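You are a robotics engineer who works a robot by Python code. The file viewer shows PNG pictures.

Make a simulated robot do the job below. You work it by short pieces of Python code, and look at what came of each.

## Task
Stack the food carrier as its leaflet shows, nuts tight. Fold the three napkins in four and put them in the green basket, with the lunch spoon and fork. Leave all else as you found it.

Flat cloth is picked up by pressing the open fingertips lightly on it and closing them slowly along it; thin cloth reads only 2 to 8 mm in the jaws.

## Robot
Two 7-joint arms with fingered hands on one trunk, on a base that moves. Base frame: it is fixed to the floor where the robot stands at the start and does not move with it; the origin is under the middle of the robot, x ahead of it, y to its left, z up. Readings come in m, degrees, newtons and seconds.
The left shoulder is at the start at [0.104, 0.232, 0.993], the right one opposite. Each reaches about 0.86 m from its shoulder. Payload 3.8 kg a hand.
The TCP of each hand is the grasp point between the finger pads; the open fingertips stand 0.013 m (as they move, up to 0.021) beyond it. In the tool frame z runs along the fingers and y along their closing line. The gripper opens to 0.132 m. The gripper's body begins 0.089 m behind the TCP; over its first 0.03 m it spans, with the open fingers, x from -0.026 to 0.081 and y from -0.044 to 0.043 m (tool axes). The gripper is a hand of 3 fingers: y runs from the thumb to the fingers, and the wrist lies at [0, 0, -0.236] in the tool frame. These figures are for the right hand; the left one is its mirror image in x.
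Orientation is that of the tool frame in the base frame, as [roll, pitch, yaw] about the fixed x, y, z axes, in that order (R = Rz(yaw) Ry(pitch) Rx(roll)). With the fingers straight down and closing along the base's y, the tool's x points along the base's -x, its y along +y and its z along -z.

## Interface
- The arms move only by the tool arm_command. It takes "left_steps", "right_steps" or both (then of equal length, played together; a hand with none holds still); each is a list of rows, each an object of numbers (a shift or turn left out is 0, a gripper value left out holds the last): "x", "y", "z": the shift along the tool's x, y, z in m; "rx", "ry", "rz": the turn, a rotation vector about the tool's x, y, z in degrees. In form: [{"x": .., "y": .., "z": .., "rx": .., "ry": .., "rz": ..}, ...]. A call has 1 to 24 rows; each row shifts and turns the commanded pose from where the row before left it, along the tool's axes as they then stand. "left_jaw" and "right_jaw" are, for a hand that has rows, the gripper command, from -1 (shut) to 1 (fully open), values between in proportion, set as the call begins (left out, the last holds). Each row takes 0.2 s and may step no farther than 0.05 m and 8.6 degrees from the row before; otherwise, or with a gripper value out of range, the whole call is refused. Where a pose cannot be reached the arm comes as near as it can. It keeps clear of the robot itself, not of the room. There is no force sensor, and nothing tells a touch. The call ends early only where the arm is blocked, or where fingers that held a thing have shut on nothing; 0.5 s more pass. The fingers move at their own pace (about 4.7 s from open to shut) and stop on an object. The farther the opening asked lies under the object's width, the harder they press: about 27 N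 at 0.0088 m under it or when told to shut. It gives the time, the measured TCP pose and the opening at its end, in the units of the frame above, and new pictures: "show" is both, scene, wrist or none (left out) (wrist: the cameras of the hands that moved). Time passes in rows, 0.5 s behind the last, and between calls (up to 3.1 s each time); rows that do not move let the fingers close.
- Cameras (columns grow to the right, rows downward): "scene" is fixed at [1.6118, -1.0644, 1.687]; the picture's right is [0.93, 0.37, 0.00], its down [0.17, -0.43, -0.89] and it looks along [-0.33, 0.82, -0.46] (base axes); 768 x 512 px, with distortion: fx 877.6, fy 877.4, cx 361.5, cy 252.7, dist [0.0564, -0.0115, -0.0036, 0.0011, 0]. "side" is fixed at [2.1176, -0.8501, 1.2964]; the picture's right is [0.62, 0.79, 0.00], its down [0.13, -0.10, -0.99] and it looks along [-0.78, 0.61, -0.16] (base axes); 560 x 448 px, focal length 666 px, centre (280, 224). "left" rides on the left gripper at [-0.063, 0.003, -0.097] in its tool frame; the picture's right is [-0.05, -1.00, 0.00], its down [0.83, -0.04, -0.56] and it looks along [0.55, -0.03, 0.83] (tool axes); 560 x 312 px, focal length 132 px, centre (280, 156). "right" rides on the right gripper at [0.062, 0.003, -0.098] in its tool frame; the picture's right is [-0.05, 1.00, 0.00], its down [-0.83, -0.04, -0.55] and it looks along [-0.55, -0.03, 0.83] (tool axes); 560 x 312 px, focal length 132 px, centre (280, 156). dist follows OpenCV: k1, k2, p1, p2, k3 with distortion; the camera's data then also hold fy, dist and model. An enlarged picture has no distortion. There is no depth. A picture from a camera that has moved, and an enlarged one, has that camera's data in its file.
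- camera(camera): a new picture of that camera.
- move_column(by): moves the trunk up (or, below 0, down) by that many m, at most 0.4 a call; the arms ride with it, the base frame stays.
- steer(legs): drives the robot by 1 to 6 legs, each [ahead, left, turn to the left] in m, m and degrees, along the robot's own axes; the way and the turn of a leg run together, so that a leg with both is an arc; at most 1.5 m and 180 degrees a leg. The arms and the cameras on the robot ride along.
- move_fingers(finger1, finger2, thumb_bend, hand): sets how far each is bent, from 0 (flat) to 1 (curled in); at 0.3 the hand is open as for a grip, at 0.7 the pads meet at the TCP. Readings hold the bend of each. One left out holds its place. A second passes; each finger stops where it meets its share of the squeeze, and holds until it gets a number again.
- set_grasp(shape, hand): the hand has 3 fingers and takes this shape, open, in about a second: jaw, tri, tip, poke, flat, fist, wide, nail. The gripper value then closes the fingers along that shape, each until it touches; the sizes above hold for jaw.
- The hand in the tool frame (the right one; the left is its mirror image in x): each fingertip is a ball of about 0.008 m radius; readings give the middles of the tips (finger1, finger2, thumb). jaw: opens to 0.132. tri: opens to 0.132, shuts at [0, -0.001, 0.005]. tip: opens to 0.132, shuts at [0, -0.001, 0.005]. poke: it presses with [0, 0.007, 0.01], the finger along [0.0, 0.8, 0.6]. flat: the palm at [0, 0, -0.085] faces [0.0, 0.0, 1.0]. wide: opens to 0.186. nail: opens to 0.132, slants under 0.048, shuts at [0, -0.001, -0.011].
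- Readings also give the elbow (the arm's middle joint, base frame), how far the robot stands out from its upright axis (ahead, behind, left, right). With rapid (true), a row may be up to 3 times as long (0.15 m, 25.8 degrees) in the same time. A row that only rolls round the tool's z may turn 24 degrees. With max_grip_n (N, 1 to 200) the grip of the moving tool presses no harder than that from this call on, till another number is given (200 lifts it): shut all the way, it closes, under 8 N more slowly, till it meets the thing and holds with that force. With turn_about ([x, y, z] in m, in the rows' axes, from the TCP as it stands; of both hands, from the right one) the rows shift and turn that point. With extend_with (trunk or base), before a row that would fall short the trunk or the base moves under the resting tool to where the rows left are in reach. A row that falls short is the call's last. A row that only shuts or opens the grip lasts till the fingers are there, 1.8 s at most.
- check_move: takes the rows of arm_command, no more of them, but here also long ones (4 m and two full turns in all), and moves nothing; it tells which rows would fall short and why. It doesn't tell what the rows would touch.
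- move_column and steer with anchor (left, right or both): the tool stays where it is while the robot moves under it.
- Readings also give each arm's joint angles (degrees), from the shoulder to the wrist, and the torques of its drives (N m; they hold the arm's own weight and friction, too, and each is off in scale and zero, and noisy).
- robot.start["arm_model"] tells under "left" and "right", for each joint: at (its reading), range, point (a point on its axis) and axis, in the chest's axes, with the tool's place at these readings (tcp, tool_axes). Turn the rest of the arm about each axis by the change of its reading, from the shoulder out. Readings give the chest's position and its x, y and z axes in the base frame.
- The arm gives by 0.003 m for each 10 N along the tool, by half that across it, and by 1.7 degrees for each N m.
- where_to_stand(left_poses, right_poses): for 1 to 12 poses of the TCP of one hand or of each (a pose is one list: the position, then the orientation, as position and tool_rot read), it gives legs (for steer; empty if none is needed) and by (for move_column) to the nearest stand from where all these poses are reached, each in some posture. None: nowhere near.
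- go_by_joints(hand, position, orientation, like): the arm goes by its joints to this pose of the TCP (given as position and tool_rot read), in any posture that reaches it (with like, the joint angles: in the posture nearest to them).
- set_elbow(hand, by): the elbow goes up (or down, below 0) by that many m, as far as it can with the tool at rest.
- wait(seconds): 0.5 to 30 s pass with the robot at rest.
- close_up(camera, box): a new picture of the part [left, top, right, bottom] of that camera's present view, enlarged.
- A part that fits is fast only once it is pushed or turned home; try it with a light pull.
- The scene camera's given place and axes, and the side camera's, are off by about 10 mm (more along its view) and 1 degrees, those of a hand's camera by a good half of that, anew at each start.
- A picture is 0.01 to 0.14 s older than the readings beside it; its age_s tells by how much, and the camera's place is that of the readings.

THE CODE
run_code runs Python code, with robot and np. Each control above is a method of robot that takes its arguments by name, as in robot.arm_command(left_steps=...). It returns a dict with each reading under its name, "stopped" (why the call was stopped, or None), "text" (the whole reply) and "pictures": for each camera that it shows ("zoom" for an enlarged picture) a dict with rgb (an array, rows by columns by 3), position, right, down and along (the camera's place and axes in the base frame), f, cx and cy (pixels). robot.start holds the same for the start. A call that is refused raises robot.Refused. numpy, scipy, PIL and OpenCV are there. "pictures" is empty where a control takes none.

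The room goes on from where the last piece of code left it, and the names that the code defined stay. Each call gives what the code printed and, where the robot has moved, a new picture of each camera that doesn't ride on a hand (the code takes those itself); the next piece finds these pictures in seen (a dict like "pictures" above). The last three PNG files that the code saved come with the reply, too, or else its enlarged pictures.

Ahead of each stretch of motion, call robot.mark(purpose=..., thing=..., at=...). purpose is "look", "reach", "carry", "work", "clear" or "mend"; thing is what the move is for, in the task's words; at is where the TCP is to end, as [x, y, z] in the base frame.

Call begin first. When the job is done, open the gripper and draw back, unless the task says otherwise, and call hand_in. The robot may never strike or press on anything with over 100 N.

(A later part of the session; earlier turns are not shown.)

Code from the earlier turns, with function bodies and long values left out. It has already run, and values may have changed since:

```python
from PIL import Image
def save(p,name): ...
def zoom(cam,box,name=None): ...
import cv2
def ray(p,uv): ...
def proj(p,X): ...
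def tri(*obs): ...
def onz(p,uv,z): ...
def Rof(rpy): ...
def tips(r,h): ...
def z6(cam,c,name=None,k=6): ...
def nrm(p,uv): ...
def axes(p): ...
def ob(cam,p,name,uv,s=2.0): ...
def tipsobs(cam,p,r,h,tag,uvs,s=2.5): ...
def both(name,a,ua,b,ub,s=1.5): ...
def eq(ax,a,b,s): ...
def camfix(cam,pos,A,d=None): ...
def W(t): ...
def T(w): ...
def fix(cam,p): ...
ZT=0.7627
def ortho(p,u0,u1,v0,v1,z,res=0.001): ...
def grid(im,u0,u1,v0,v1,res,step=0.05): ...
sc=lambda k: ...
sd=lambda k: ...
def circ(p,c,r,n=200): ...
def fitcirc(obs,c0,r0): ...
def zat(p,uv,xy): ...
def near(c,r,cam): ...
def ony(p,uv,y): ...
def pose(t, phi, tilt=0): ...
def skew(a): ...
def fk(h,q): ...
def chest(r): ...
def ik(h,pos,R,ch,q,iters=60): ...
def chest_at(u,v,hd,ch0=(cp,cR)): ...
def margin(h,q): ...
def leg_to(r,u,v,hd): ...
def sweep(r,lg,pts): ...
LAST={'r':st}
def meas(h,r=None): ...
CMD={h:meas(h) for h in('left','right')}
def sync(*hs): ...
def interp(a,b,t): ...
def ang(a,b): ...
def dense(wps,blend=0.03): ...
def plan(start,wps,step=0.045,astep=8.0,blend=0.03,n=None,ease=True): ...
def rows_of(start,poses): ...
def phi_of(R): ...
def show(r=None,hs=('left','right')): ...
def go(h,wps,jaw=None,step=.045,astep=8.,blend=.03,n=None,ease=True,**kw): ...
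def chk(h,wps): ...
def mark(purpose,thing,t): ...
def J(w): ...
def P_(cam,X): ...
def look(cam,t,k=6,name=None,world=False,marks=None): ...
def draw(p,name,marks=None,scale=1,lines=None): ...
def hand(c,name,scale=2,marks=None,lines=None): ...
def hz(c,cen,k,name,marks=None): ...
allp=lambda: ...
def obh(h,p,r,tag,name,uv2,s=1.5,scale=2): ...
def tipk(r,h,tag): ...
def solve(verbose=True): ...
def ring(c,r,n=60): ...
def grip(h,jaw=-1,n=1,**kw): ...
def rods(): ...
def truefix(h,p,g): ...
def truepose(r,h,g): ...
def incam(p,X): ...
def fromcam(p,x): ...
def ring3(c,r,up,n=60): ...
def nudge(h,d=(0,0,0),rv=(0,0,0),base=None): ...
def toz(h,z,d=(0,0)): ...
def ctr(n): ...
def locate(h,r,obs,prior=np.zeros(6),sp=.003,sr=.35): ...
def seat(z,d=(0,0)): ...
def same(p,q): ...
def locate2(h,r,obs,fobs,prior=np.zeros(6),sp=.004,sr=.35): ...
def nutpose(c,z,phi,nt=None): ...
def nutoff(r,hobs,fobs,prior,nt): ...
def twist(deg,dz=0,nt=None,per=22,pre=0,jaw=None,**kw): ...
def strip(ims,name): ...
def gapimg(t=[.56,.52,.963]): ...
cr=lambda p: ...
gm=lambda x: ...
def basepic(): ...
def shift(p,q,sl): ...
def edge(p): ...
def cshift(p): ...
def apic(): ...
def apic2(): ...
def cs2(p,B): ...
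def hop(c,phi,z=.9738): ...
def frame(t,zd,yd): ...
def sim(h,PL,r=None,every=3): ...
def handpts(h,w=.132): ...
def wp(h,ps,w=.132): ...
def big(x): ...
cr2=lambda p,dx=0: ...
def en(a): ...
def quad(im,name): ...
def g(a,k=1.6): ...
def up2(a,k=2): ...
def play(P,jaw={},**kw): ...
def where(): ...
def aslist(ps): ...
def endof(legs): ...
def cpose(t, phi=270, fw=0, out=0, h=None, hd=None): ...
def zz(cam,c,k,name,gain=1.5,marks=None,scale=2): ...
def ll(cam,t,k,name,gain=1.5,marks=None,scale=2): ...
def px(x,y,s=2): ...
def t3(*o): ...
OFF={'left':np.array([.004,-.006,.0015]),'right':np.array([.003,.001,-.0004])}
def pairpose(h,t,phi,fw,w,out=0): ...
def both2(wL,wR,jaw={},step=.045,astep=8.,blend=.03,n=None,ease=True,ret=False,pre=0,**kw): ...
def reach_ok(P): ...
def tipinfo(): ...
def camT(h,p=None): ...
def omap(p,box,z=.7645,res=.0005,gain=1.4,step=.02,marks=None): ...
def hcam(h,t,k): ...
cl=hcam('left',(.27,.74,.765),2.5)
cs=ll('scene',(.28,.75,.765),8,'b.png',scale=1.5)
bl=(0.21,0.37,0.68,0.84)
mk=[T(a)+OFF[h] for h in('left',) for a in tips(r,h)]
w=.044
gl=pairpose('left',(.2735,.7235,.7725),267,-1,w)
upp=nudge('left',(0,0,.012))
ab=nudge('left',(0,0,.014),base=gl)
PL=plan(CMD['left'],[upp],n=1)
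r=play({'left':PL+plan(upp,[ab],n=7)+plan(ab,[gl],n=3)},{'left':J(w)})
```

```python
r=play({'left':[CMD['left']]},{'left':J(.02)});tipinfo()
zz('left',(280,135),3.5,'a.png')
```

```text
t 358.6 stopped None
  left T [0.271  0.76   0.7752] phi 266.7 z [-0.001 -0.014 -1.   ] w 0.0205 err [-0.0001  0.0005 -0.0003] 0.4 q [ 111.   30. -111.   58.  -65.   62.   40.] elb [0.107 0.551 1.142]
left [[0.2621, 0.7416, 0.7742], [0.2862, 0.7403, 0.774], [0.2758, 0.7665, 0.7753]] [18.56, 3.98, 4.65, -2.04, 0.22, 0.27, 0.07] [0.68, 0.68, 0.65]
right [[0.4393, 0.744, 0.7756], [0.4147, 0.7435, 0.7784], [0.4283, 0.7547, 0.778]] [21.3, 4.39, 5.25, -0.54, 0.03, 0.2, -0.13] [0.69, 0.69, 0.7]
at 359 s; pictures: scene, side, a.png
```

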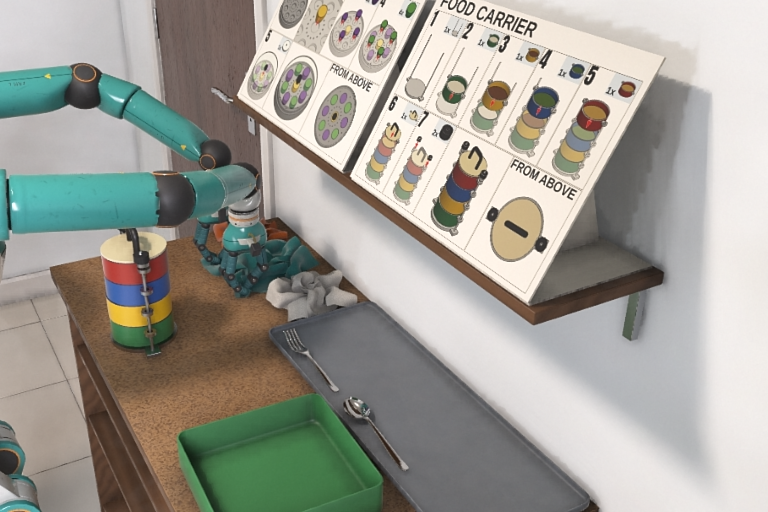

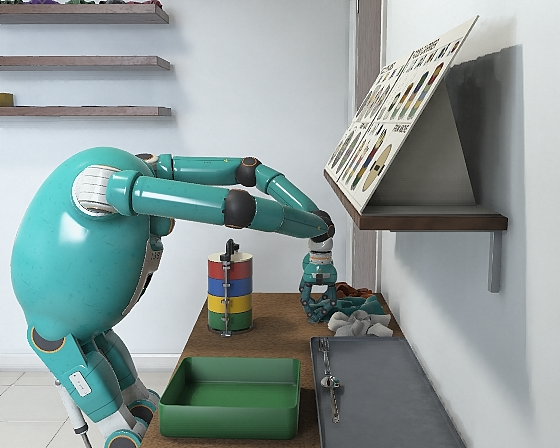

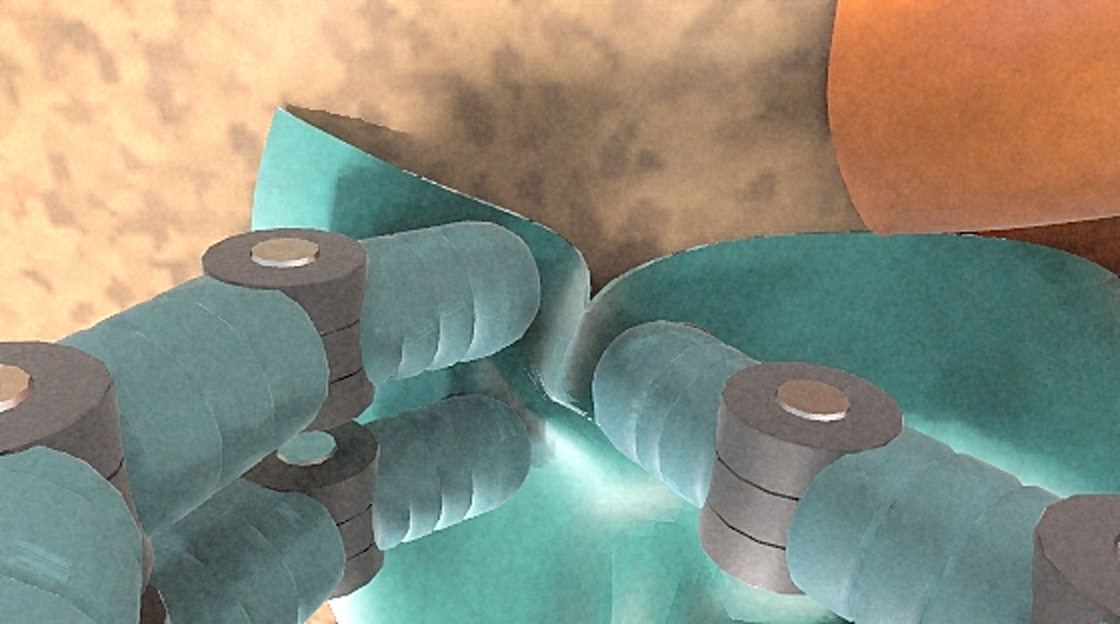

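```python
r=play({'left':[CMD['left']]},{'left':-1});tipinfo()
zz('left',(280,135),3.5,'a.png')
if LAST['ok'] and r['left_width']>0.0005:
    mark('work','teal napkin',(0.43,0.68,1.05))
    r=both2([nudge('left',(-.01,-.015,.05))],[nudge('right',(.003,-.015,.05))],n=4);tipinfo()
    zz('left',(280,135),2.5,'b.png');zz('right',(280,140),2.5,'c.png')
```

```text
t 359.8 stopped None
  left T [0.271  0.7595 0.7751] phi 266.7 z [-0.001 -0.014 -1.   ] w 0.0081 err [-0.0001 -0.     -0.0004] 0.4 q [ 111.   30. -111.   58.  -65.   62.   40.] elb [0.107 0.551 1.142]
left [[0.2618, 0.7466, 0.7746], [0.2864, 0.7454, 0.7746], [0.2748, 0.758, 0.7766]] [19.25, 4.18, 4.63, -2.42, 0.14, 0.31, 0.11] [0.71, 0.71, 0.7]
right [[0.4393, 0.744, 0.7755], [0.4147, 0.7435, 0.7783], [0.4283, 0.7547, 0.7779]] [21.63, 4.48, 5.01, -0.67, 0.05, 0.16, -0.12] [0.69, 0.69, 0.7]
t 361.1 stopped None
  left T [0.2603 0.744  0.8242] phi 267.0 z [-0.003 -0.019 -1.   ] w 0.0065 err [-0.0008 -0.0006 -0.0013] 0.1 q [ 116.   37. -111.   69.  -65.   64.   44.] elb [0.08  0.545 1.184]
  right T [0.4272 0.7394 0.8291] phi 268.2 z [ 0.001 -0.017 -1.   ] w 0.0022 err [-0.0001  0.0003 -0.0009] 0.2 q [ 103.   37.  -84.   69.   94.  -79. -124.] elb [0.648 0.551 1.125]
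left [[0.2513, 0.7325, 0.8229], [0.2759, 0.7308, 0.8231], [0.264, 0.7425, 0.8257]] [19.2, 4.17, 5.91, -1.92, 0.17, 0.14, 0.17] [0.71, 0.71, 0.7]
right [[0.4422, 0.7294, 0.8246], [0.4177, 0.7288, 0.8274], [0.4312, 0.7401, 0.827]] [23.0, 5.43, 6.31, -0.37, 0.08, -0.09, -0.05] [0.69, 0.69, 0.7]
at 361 s; pictures: scene, side, a.png, b.png, c.png
```

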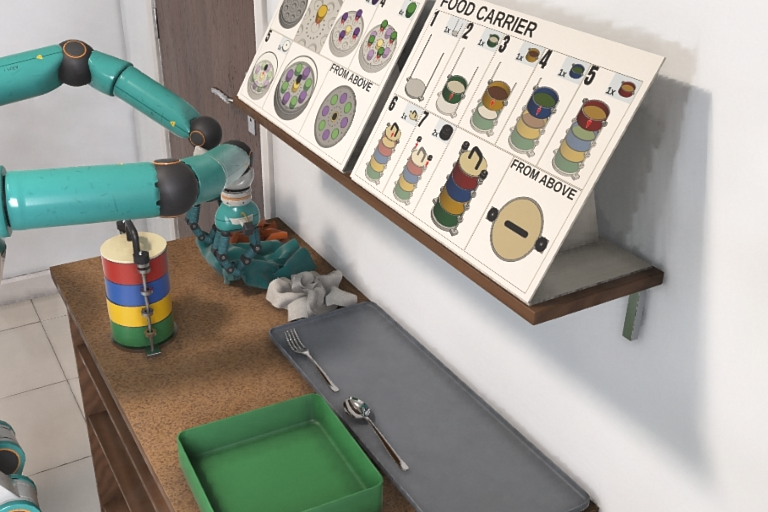

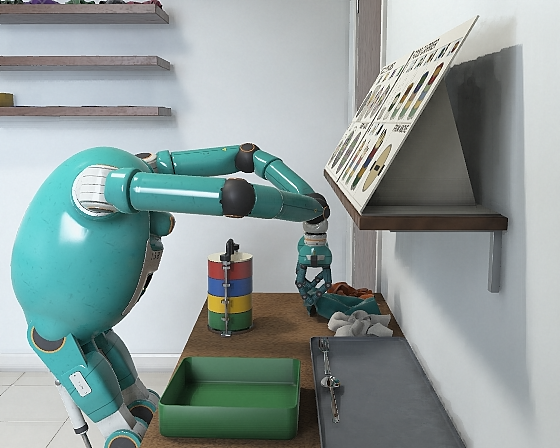

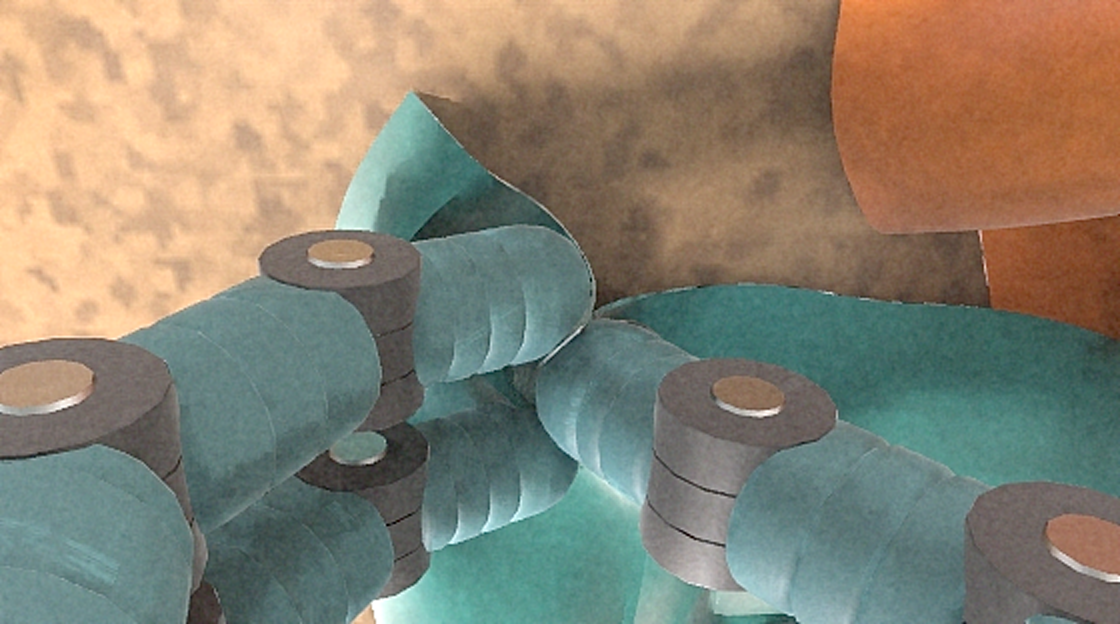

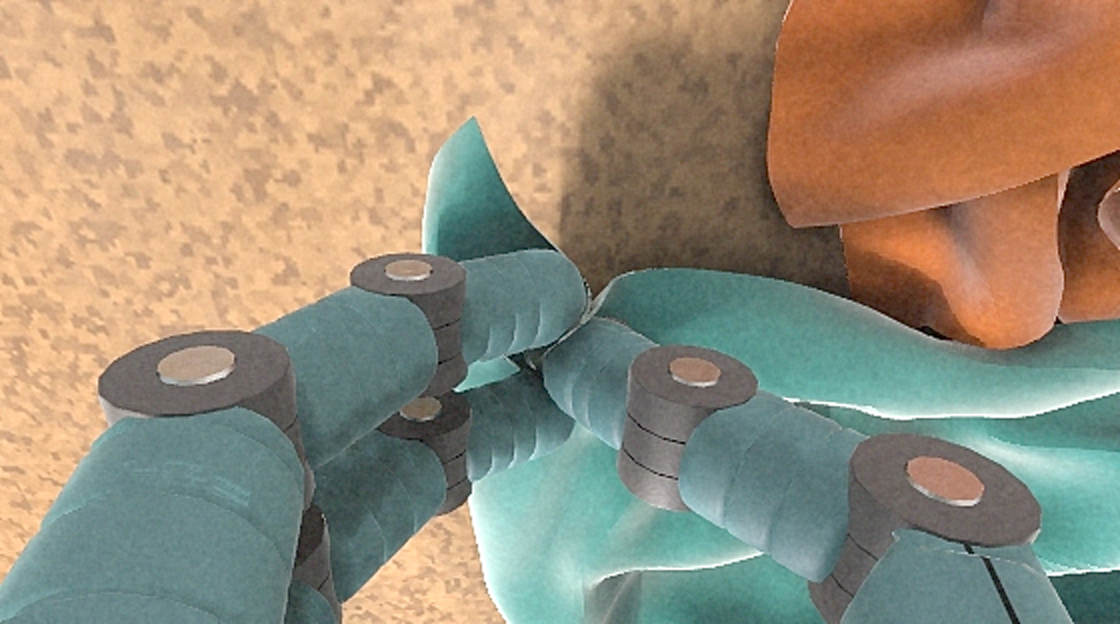

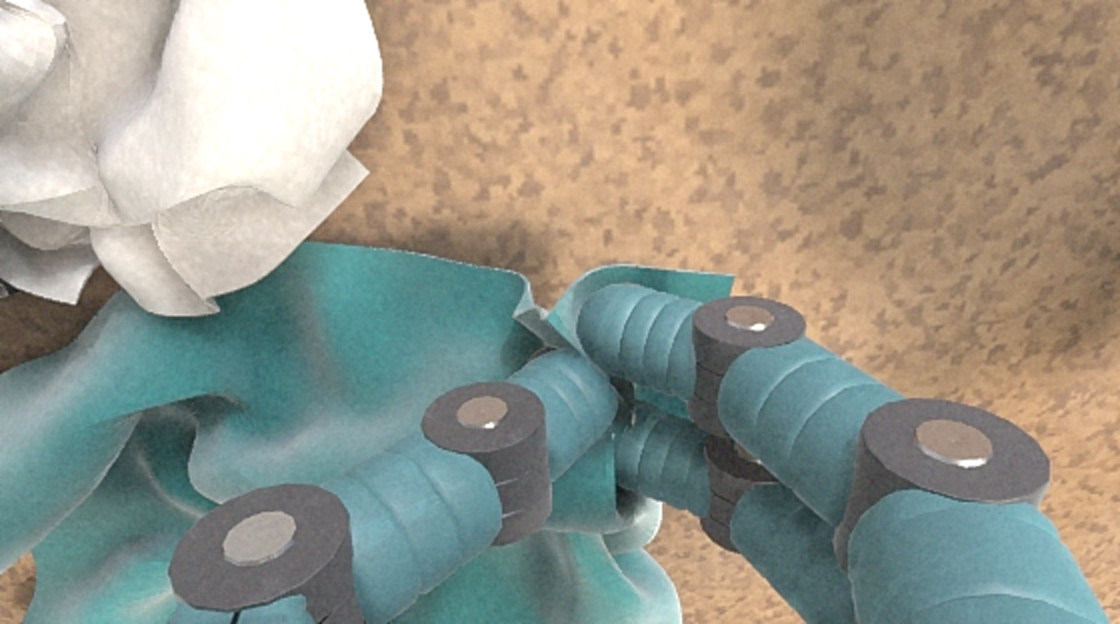

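```python
def tp(h,t,phi,fw=0,out=0):
    return cpose(np.array(t)-OFF[h],phi,fw,out)
wL=[tp('left',(.25,.69,.89),272,10),tp('left',(.225,.635,1.07),284,15)]
wR=[tp('right',(.432,.70,.89),273,10),tp('right',(.43,.685,1.07),284,15)]
P=both2(wL,wR,step=.03,blend=.04,ret=True);print(len(P['left']))
if reach_ok(P):
    r=play(P);tipinfo()
    hand('left','a.png');hand('right','b.png');ll('scene',(.33,.68,.92),3,'c.png',scale=1.5,gain=1.2)
```

```text
10
t 363.8 stopped None
  left T [0.221  0.6406 1.0669] phi 284.0 z [-0.058  0.249 -0.967] w 0.0062 err [-0.     -0.0004 -0.0016] 0.3 q [ 153.   62. -114.  111.  -67.   71.   81.] elb [-0.013  0.428  1.361]
  right T [0.4265 0.684  1.0691] phi 284.2 z [-0.064  0.253 -0.965] w 0.0019 err [-0.0005 -0.     -0.0013] 0.2 q [ 123.   56.  -75.   99.   98.  -88. -122.] elb [0.714 0.508 1.257]
left [[0.2139, 0.6266, 1.064], [0.238, 0.6321, 1.0642], [0.2234, 0.6387, 1.0696]] [12.75, 0.95, 4.99, -3.41, -0.16, 0.8, 0.07] [0.71, 0.71, 0.7]
right [[0.4437, 0.6792, 1.0618], [0.4205, 0.6712, 1.0641], [0.4305, 0.6854, 1.067]] [18.17, 4.23, 6.4, -2.63, -0.32, -0.13, -0.1] [0.69, 0.69, 0.7]
at 364 s; pictures: scene, side, a.png, b.png, c.png
```

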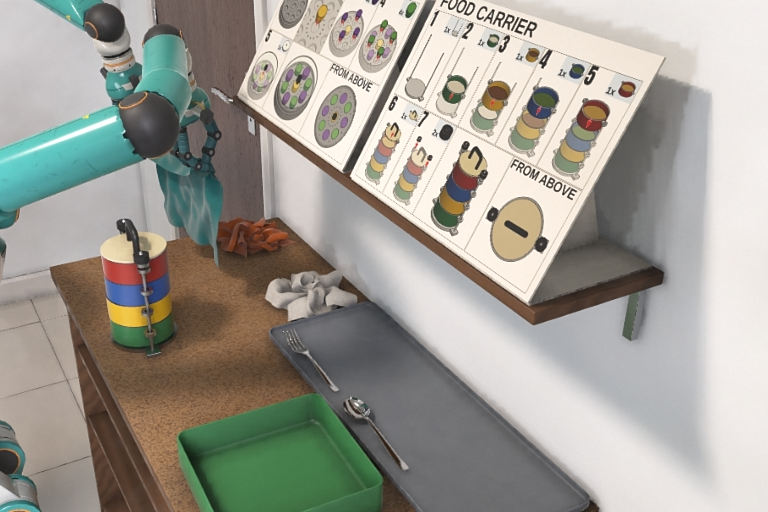

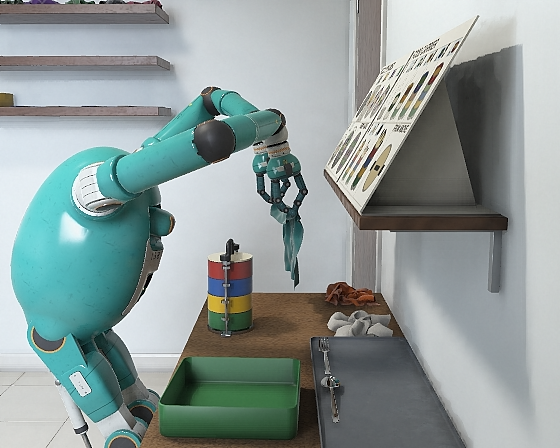

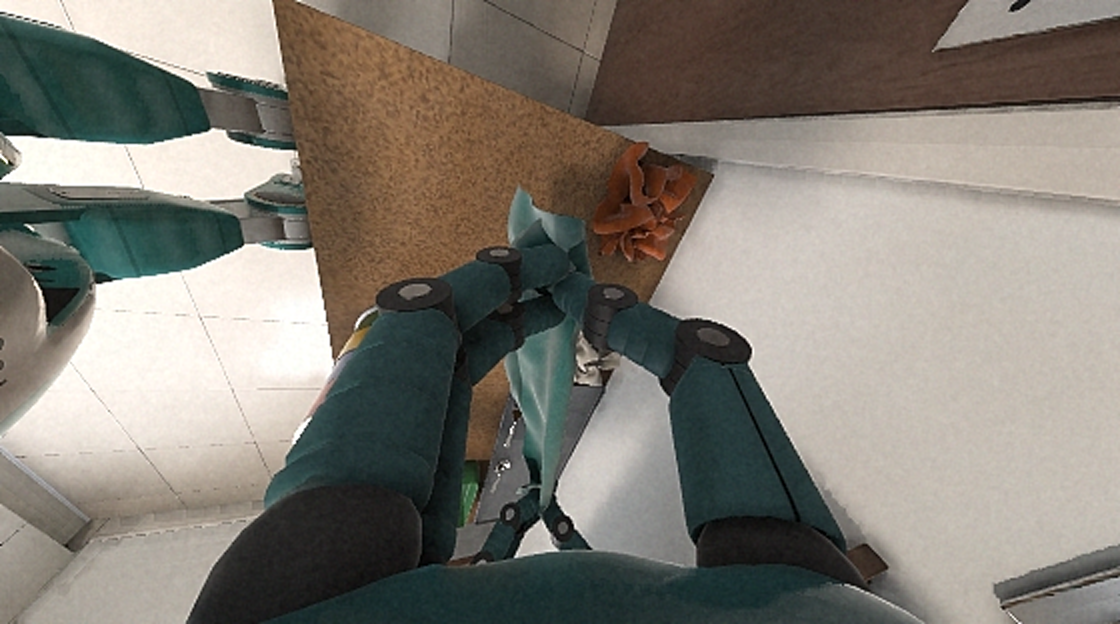

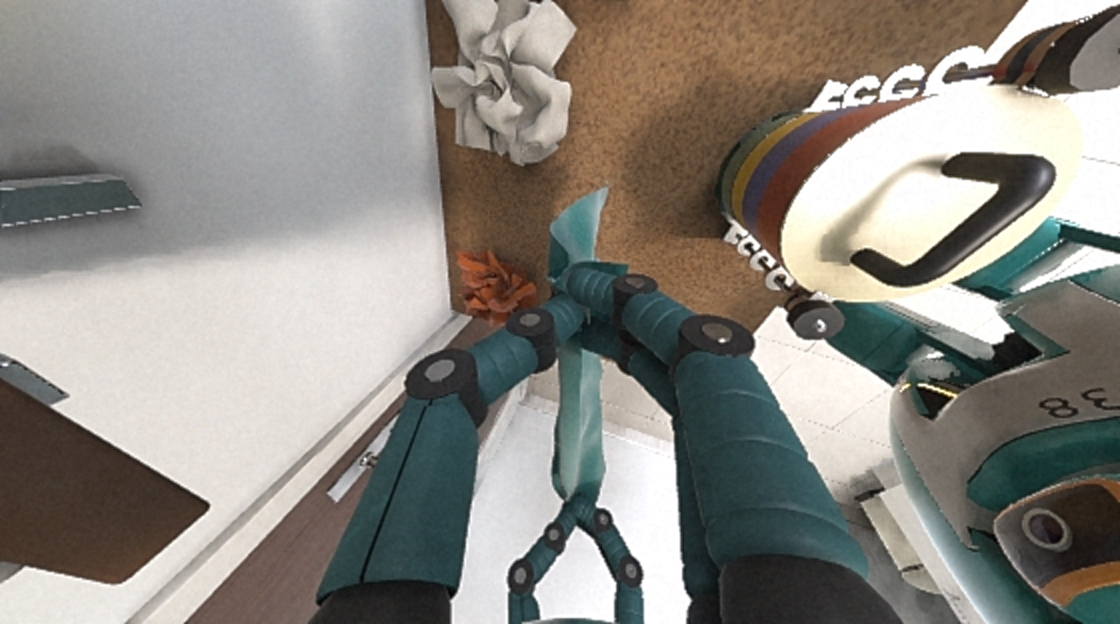

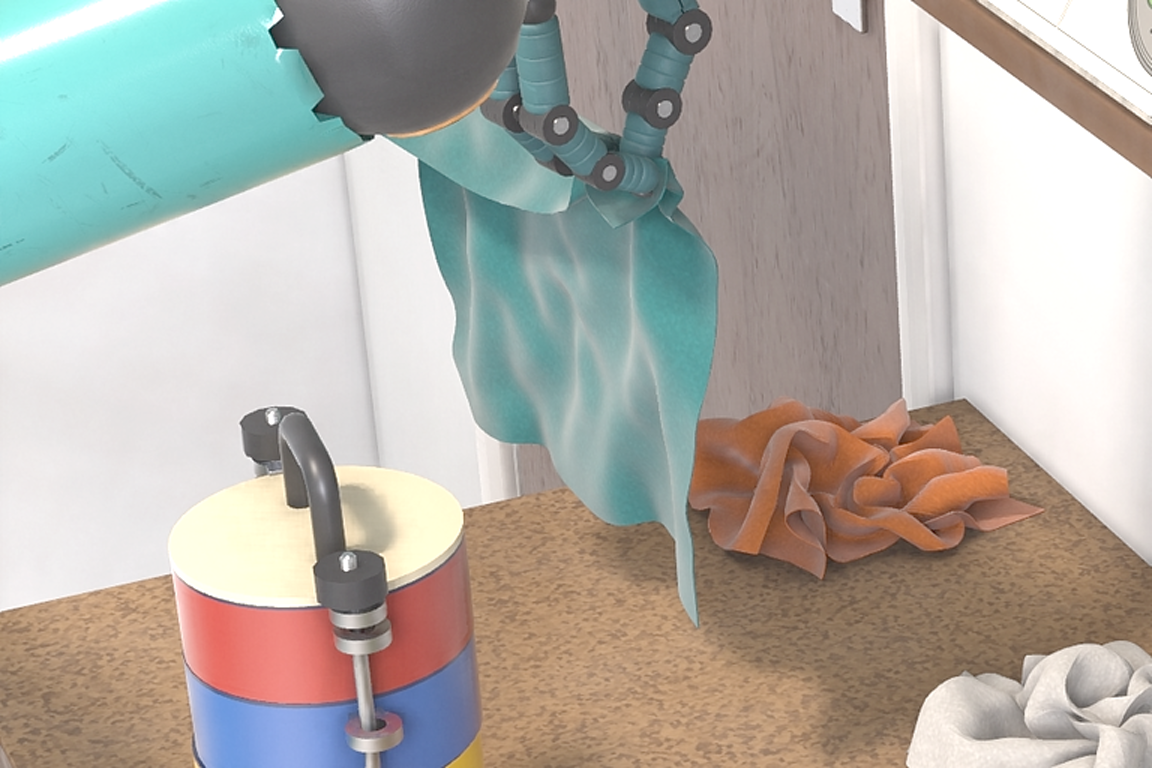

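```python
cs=ll('scene',(.33,.68,.95),4.5,'a.png',scale=1.5,gain=1.3)
cd=ll('side',(.33,.68,.96),4,'b.png',scale=2.2,gain=1.3)
zl=zz('left',(272,130),3,None);zr=zz('right',(290,130),3,None)
Image.fromarray(np.concatenate([up2(g(zl['rgb']),1.6),up2(g(zr['rgb']),1.6)],0)).save('c.png')
```

```text
at 366 s; pictures: a.png, b.png, c.png
```

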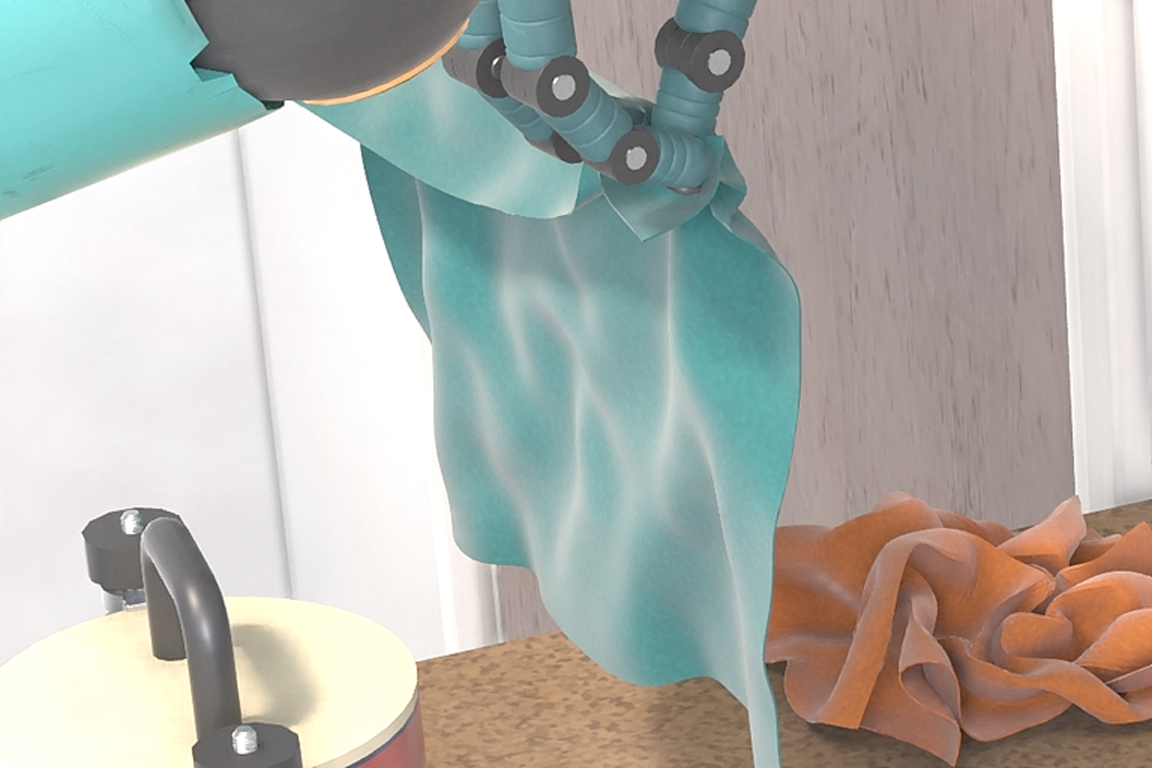

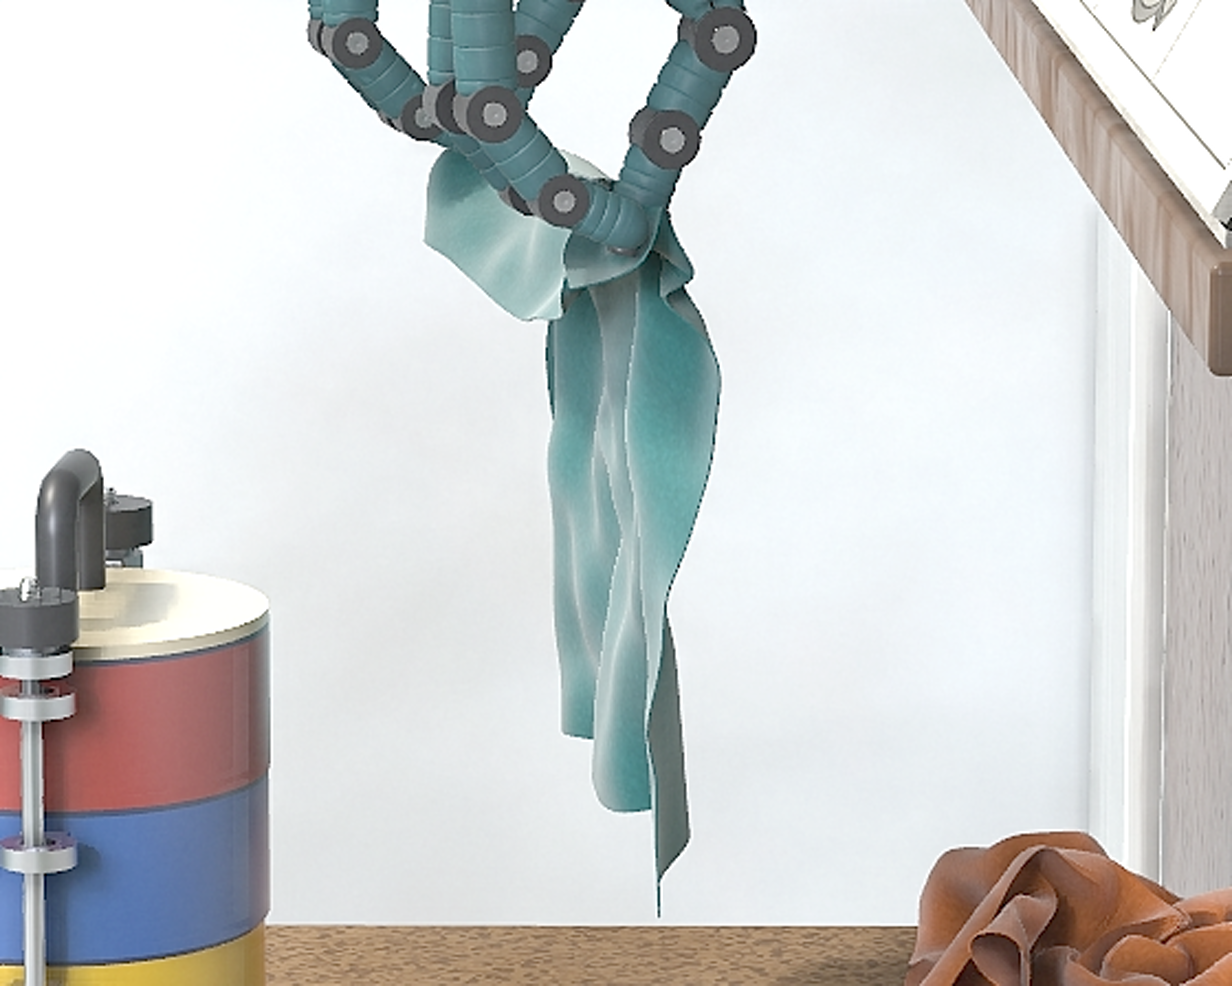

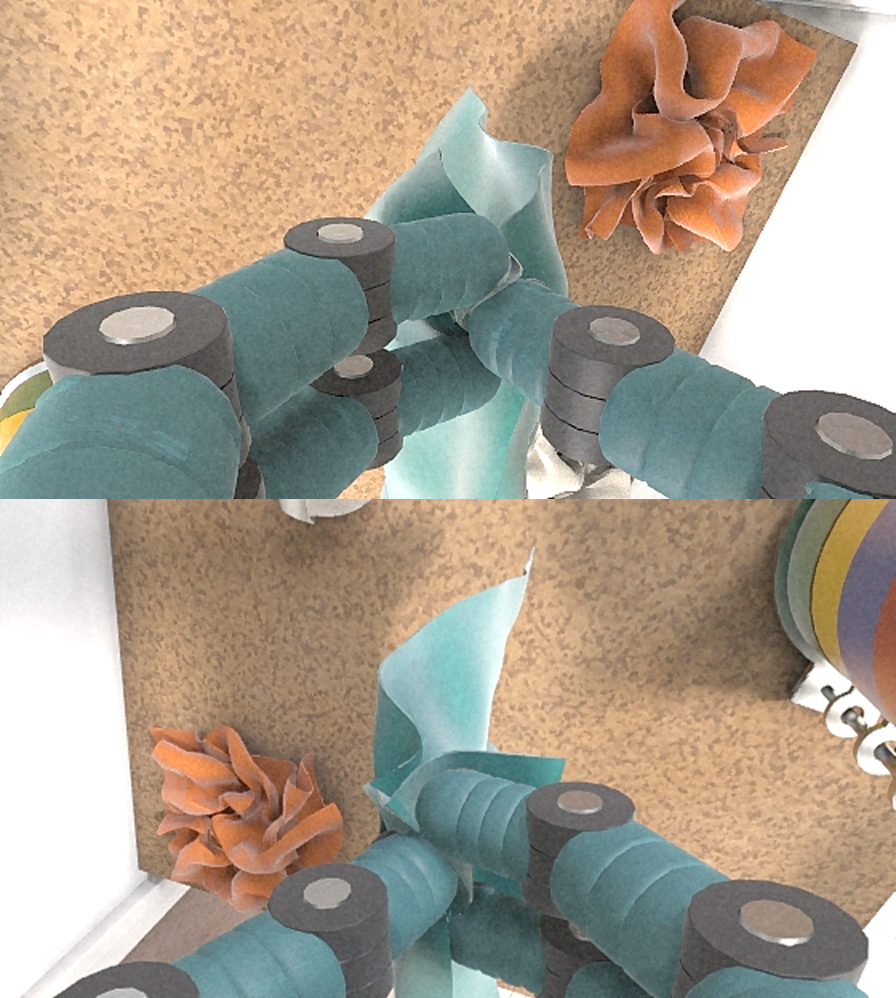

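```python
cs2_=ll('scene',(.36,.68,.88),4.5,'a.png',scale=1.5,gain=1.3)
zlT=camT('left',zl);zlT={**zl,'position':zl['position']+W(OFF['left'])};zrT={**zr,'position':zr['position']+W(OFF['right'])}
print('BR');t3((cd,px(659,916,2.2)),(zrT,px(535,547-499,1.6)))
print('BL');t3((cd,px(563,733,2.2)),(zlT,px(472,89,1.6)))
t3((cd,px(563,733,2.2)),(cs,px(458,548,1.5)))
print('mid low');t3((cd,px(615,810,2.2)),(cs,px(650,685,1.5)))
print('hem low');t3((cd,px(545,320,2.2)),(cs,px(550,217,1.5)))
print('TR tip');t3((cd,px(570,288,2.2)),(cs,px(645,240,1.5)),(zrT,px(563,759-499,1.6)))
# side-on view: project the scene picture on the plane of the hanging napkin
def vmap(p,a,b,z0,z1,res=.0005,ext=.06):
    a=np.array(a,float);b=np.array(b,float);d=(b-a)/np.linalg.norm(b-a);ss=np.arange(-ext,np.linalg.norm(b-a)+ext,res);zs=np.arange(z1,z0,-res)
    SS,ZZ=np.meshgrid(ss,zs);X=W(np.stack([a[0]+SS*d[0],a[1]+SS*d[1],ZZ],-1).reshape(-1,3))
    uv=proj(p,X).reshape(*SS.shape,2).astype(np.float32);im=g(cv2.remap(np.ascontiguousarray(p['rgb']),uv[...,0],uv[...,1],cv2.INTER_CUBIC),1.3)
    return grid(im,-ext,ss[-1],z0,z1,res,.05)
big_=ll('scene',(.34,.68,.93),3.6,None)
Image.fromarray(vmap(big_,(.225,.65),(.43,.70),.77,1.12)).save('b.png')
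```

```text
BR
[0.46   0.6912 0.8549] [0.0014, 0.0014]
BL
[0.2087 0.671  0.8564] [0.0093, 0.0093]
[0.2463 0.6626 0.8628] [0.0005, 0.0005]
mid low
[0.3764 0.6801 0.868 ] [0.0008, 0.0008]
hem low
[0.3838 0.6589 1.0263] [0.0023, 0.0023]
TR tip
[0.4518 0.6653 1.0451] [0.0004, 0.0006, 0.0009]
at 366 s; pictures: a.png, b.png
```

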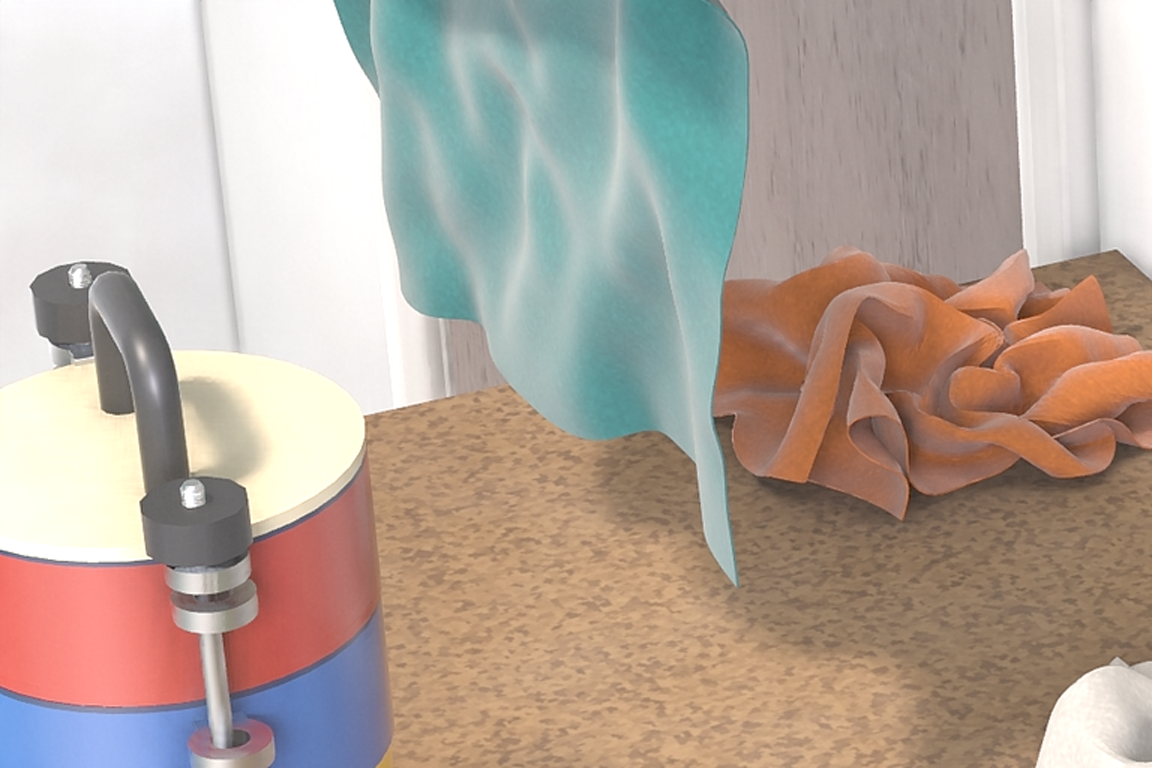

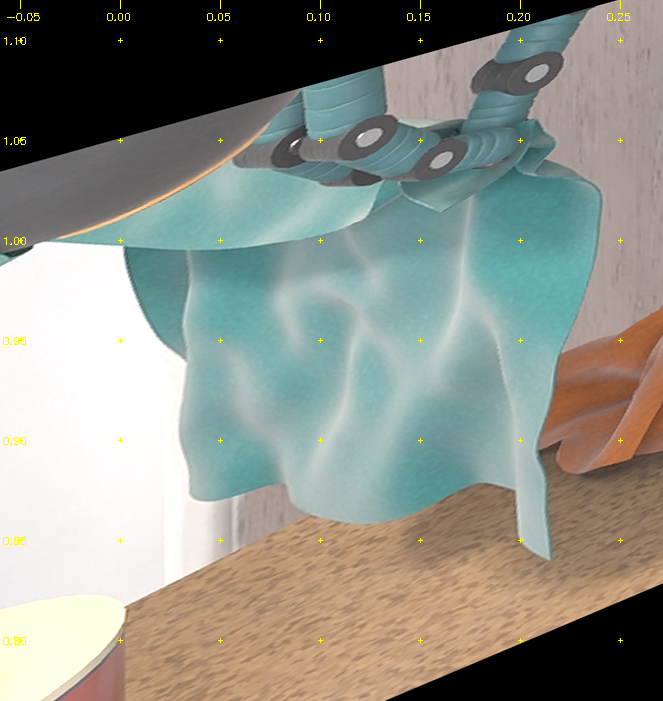

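```python
def dbox(X,lo,hi):
    d=np.maximum(np.maximum(np.array(lo)-X,X-np.array(hi)),0);return np.linalg.norm(d,axis=-1)
def dcyl(X,c,r_,z0,z1):
    dr=np.maximum(np.linalg.norm(X[...,:2]-c,axis=-1)-r_,0);dz=np.maximum(np.maximum(z0-X[...,2],X[...,2]-z1),0);return np.hypot(dr,dz)
def obst(X):
    return {'carrier':np.minimum.reduce([dcyl(X,[.491,.52],.06,.76,.963),dcyl(X,[.42,.525],.015,.76,.99),dcyl(X,[.5617,.515],.015,.76,.99),dbox(X,[.45,.51,.96],[.532,.53,1.0])]),
            'shelf':dbox(X,[.386,.769,1.157],[1.29,.97,1.6]),'wall':.967-X[...,1],
            'basket':np.minimum.reduce([dbox(X,[.875,.45,.76],[.880,.69,.823]),dbox(X,[1.11,.45,.76],[1.115,.69,.823]),dbox(X,[.875,.45,.76],[1.115,.455,.823]),dbox(X,[.875,.685,.76],[1.115,.69,.823])])}
def body(h,ps,w,pts=None):
    H=handpts(h,w);S=[];Rr=[]
    for i in(0,4,8):
        for k in range(3):
            for t in(0,.5): S.append(H[i+k]*(1-t)+H[i+k+1]*t);Rr.append(.010)
    S.append(H[12]);Rr.append(.02)
    for y in(-.02,.02): S.append([0,y,-.115]);Rr.append(.03)
    for z in(-.15,-.18,-.21,-.236): S.append([0,0,z]);Rr.append(.038)
    X=T(ps[0]+np.array(S,float)@ps[1].T)+OFF[h]
    if pts is not None:
        for a,b,r_ in((pts[5],pts[3],.047),(pts[3],pts[1],.055)):
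            for t in np.linspace(.15,1,8): X=np.r_[X,[T(a*(1-t)+b*t)]];Rr.append(r_)
    return X,np.array(Rr)
def clear(P,w=.005,ch=None,q0=None):
    r=LAST['r'];ch=ch or chest(r);B={}
    for h,v in P.items():
        q=np.radians(r[h+'_joint angles']) if q0 is None else q0[h];best={};em=0;B[h]=[];qs=[]
        for i,ps in enumerate(v):
            q,e,pts=ik(h,*ps,ch,q,80);em=max(em,e);X,Rr=body(h,ps,w[h] if isinstance(w,dict) else w,pts);B[h].append((X,Rr));qs.append(np.degrees(q))
            for k,d in obst(X).items():
                j=np.argmin(d-Rr);m=(d-Rr)[j]
                if k not in best or m<best[k][0]: best[k]=(round(float(m),3),i,int(j))
        qs=np.array(qs);print(h,{k:v for k,v in best.items() if v[0]<.08},'ik',round(em,4),'q',qs.min(0).round().astype(int).tolist(),qs.max(0).round().astype(int).tolist())
    if len(P)==2:
        m=min((np.linalg.norm(a[0][:,None]-b[0][None],axis=-1)-a[1][:,None]-b[1][None]).min() for a,b in zip(B['left'],B['right']));print('hands',round(float(m),3))
FF={'o':np.array([.292,.605]),'a':16.,'D':.222}
def fpose(h,s,z,fw,F=None,dt=0,D=None):
    F=F or FF;a=np.radians(F['a']);e1=np.array([np.cos(a),np.sin(a)]);e2=np.array([-e1[1],e1[0]]);D=D or F['D']
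    c=F['o']+e2*s+e1*((D/2 if h=='right' else -D/2)+dt)
    p,R=tp(h,(c[0],c[1],ZT+z),270+F['a'],fw);return p-R[:,2]*.007,R
path=[(-.025,.225,5),(0.0,.198,6),(.06,.176,12),(.11,.14,15),(.145,.10,15)]
def fplan(path,step=.025,blend=.02,F=None):
    return both2([fpose('left',*a,F=F) for a in path],[fpose('right',*a,F=F) for a in path],step=step,blend=blend,ret=True)
P=fplan(path);print(len(P['left']));clear(P);print(reach_ok(P))
```

```text
14
left {} ik 0.0001 q [129, 59, -124, 102, -87, 50, 81] [153, 70, -114, 126, -67, 71, 88]
right {'carrier': (0.038, 4, 9), 'shelf': (0.042, 12, 24)} ik 0.0002 q [108, 34, -85, 74, 84, -88, -130] [123, 56, -75, 107, 101, -70, -114]
hands 0.136
True
at 366 s; pictures: scene, side
```

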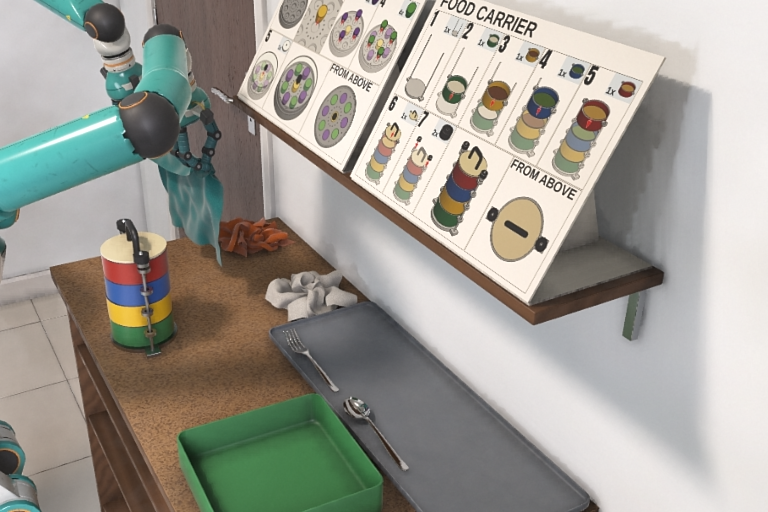

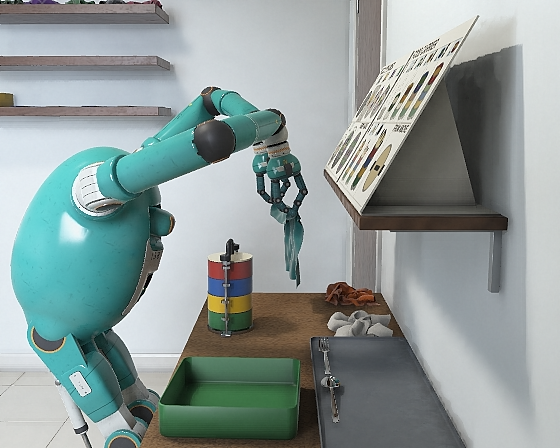

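```python
mark('work','teal napkin',T(P['right'][-1][0]))
r=play(P);tipinfo()
def toF(t,F=None):
    F=F or FF;a=np.radians(F['a']);d=np.array(t)[:2]-F['o'];return np.array([d@[np.cos(a),np.sin(a)],d@[-np.sin(a),np.cos(a)]])
def maps(box=(0.10,0.52,0.50,0.84),res=.0008,z=.765,name='a.png',k=1.3):
    c=((box[0]+box[1])/2,(box[2]+box[3])/2,z)
    M={'l':camT('left'),'r':camT('right'),'s':ll('scene',c,3.5,None),'d':ll('side',c,3.2,None)}
    ims=[omap(M[a],box,z,res,k,.05) for a in 'lrsd']
    Image.fromarray(np.concatenate([np.concatenate(ims[:2],1),np.concatenate(ims[2:],1)],0)).save(name);return M
M=maps()
cs=ll('scene',(.30,.68,.80),4.5,'b.png',scale=1.5,gain=1.3);cd=ll('side',(.30,.69,.80),5,'c.png',gain=1.3)
```

```text
t 369.3 stopped None
  left T [0.1444 0.7182 0.868 ] phi 285.7 z [-0.067  0.243 -0.968] w 0.0062 err [0.0026 0.0002 0.    ] 0.5 q [ 129.   59. -124.  101.  -86.   50.   80.] elb [-0.021  0.491  1.262]
  right T [0.3539 0.7715 0.8693] phi 286.2 z [-0.075  0.246 -0.966] w 0.0019 err [-0.0023 -0.0008 -0.0006] 0.4 q [ 108.   34.  -84.   74.   84.  -70. -130.] elb [0.62  0.554 1.144]
left [[0.1376, 0.7038, 0.8651], [0.1615, 0.7101, 0.8653], [0.1467, 0.7162, 0.8707]] [14.18, 3.68, 2.97, -2.56, -0.35, 1.61, 0.15] [0.71, 0.72, 0.7]
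right [[0.3713, 0.7672, 0.862], [0.3483, 0.7583, 0.8644], [0.3578, 0.7729, 0.8672]] [21.39, 8.08, 4.62, -2.51, -0.94, -0.6, -0.05] [0.69, 0.69, 0.7]
at 369 s; pictures: scene, side, a.png, b.png, c.png
```

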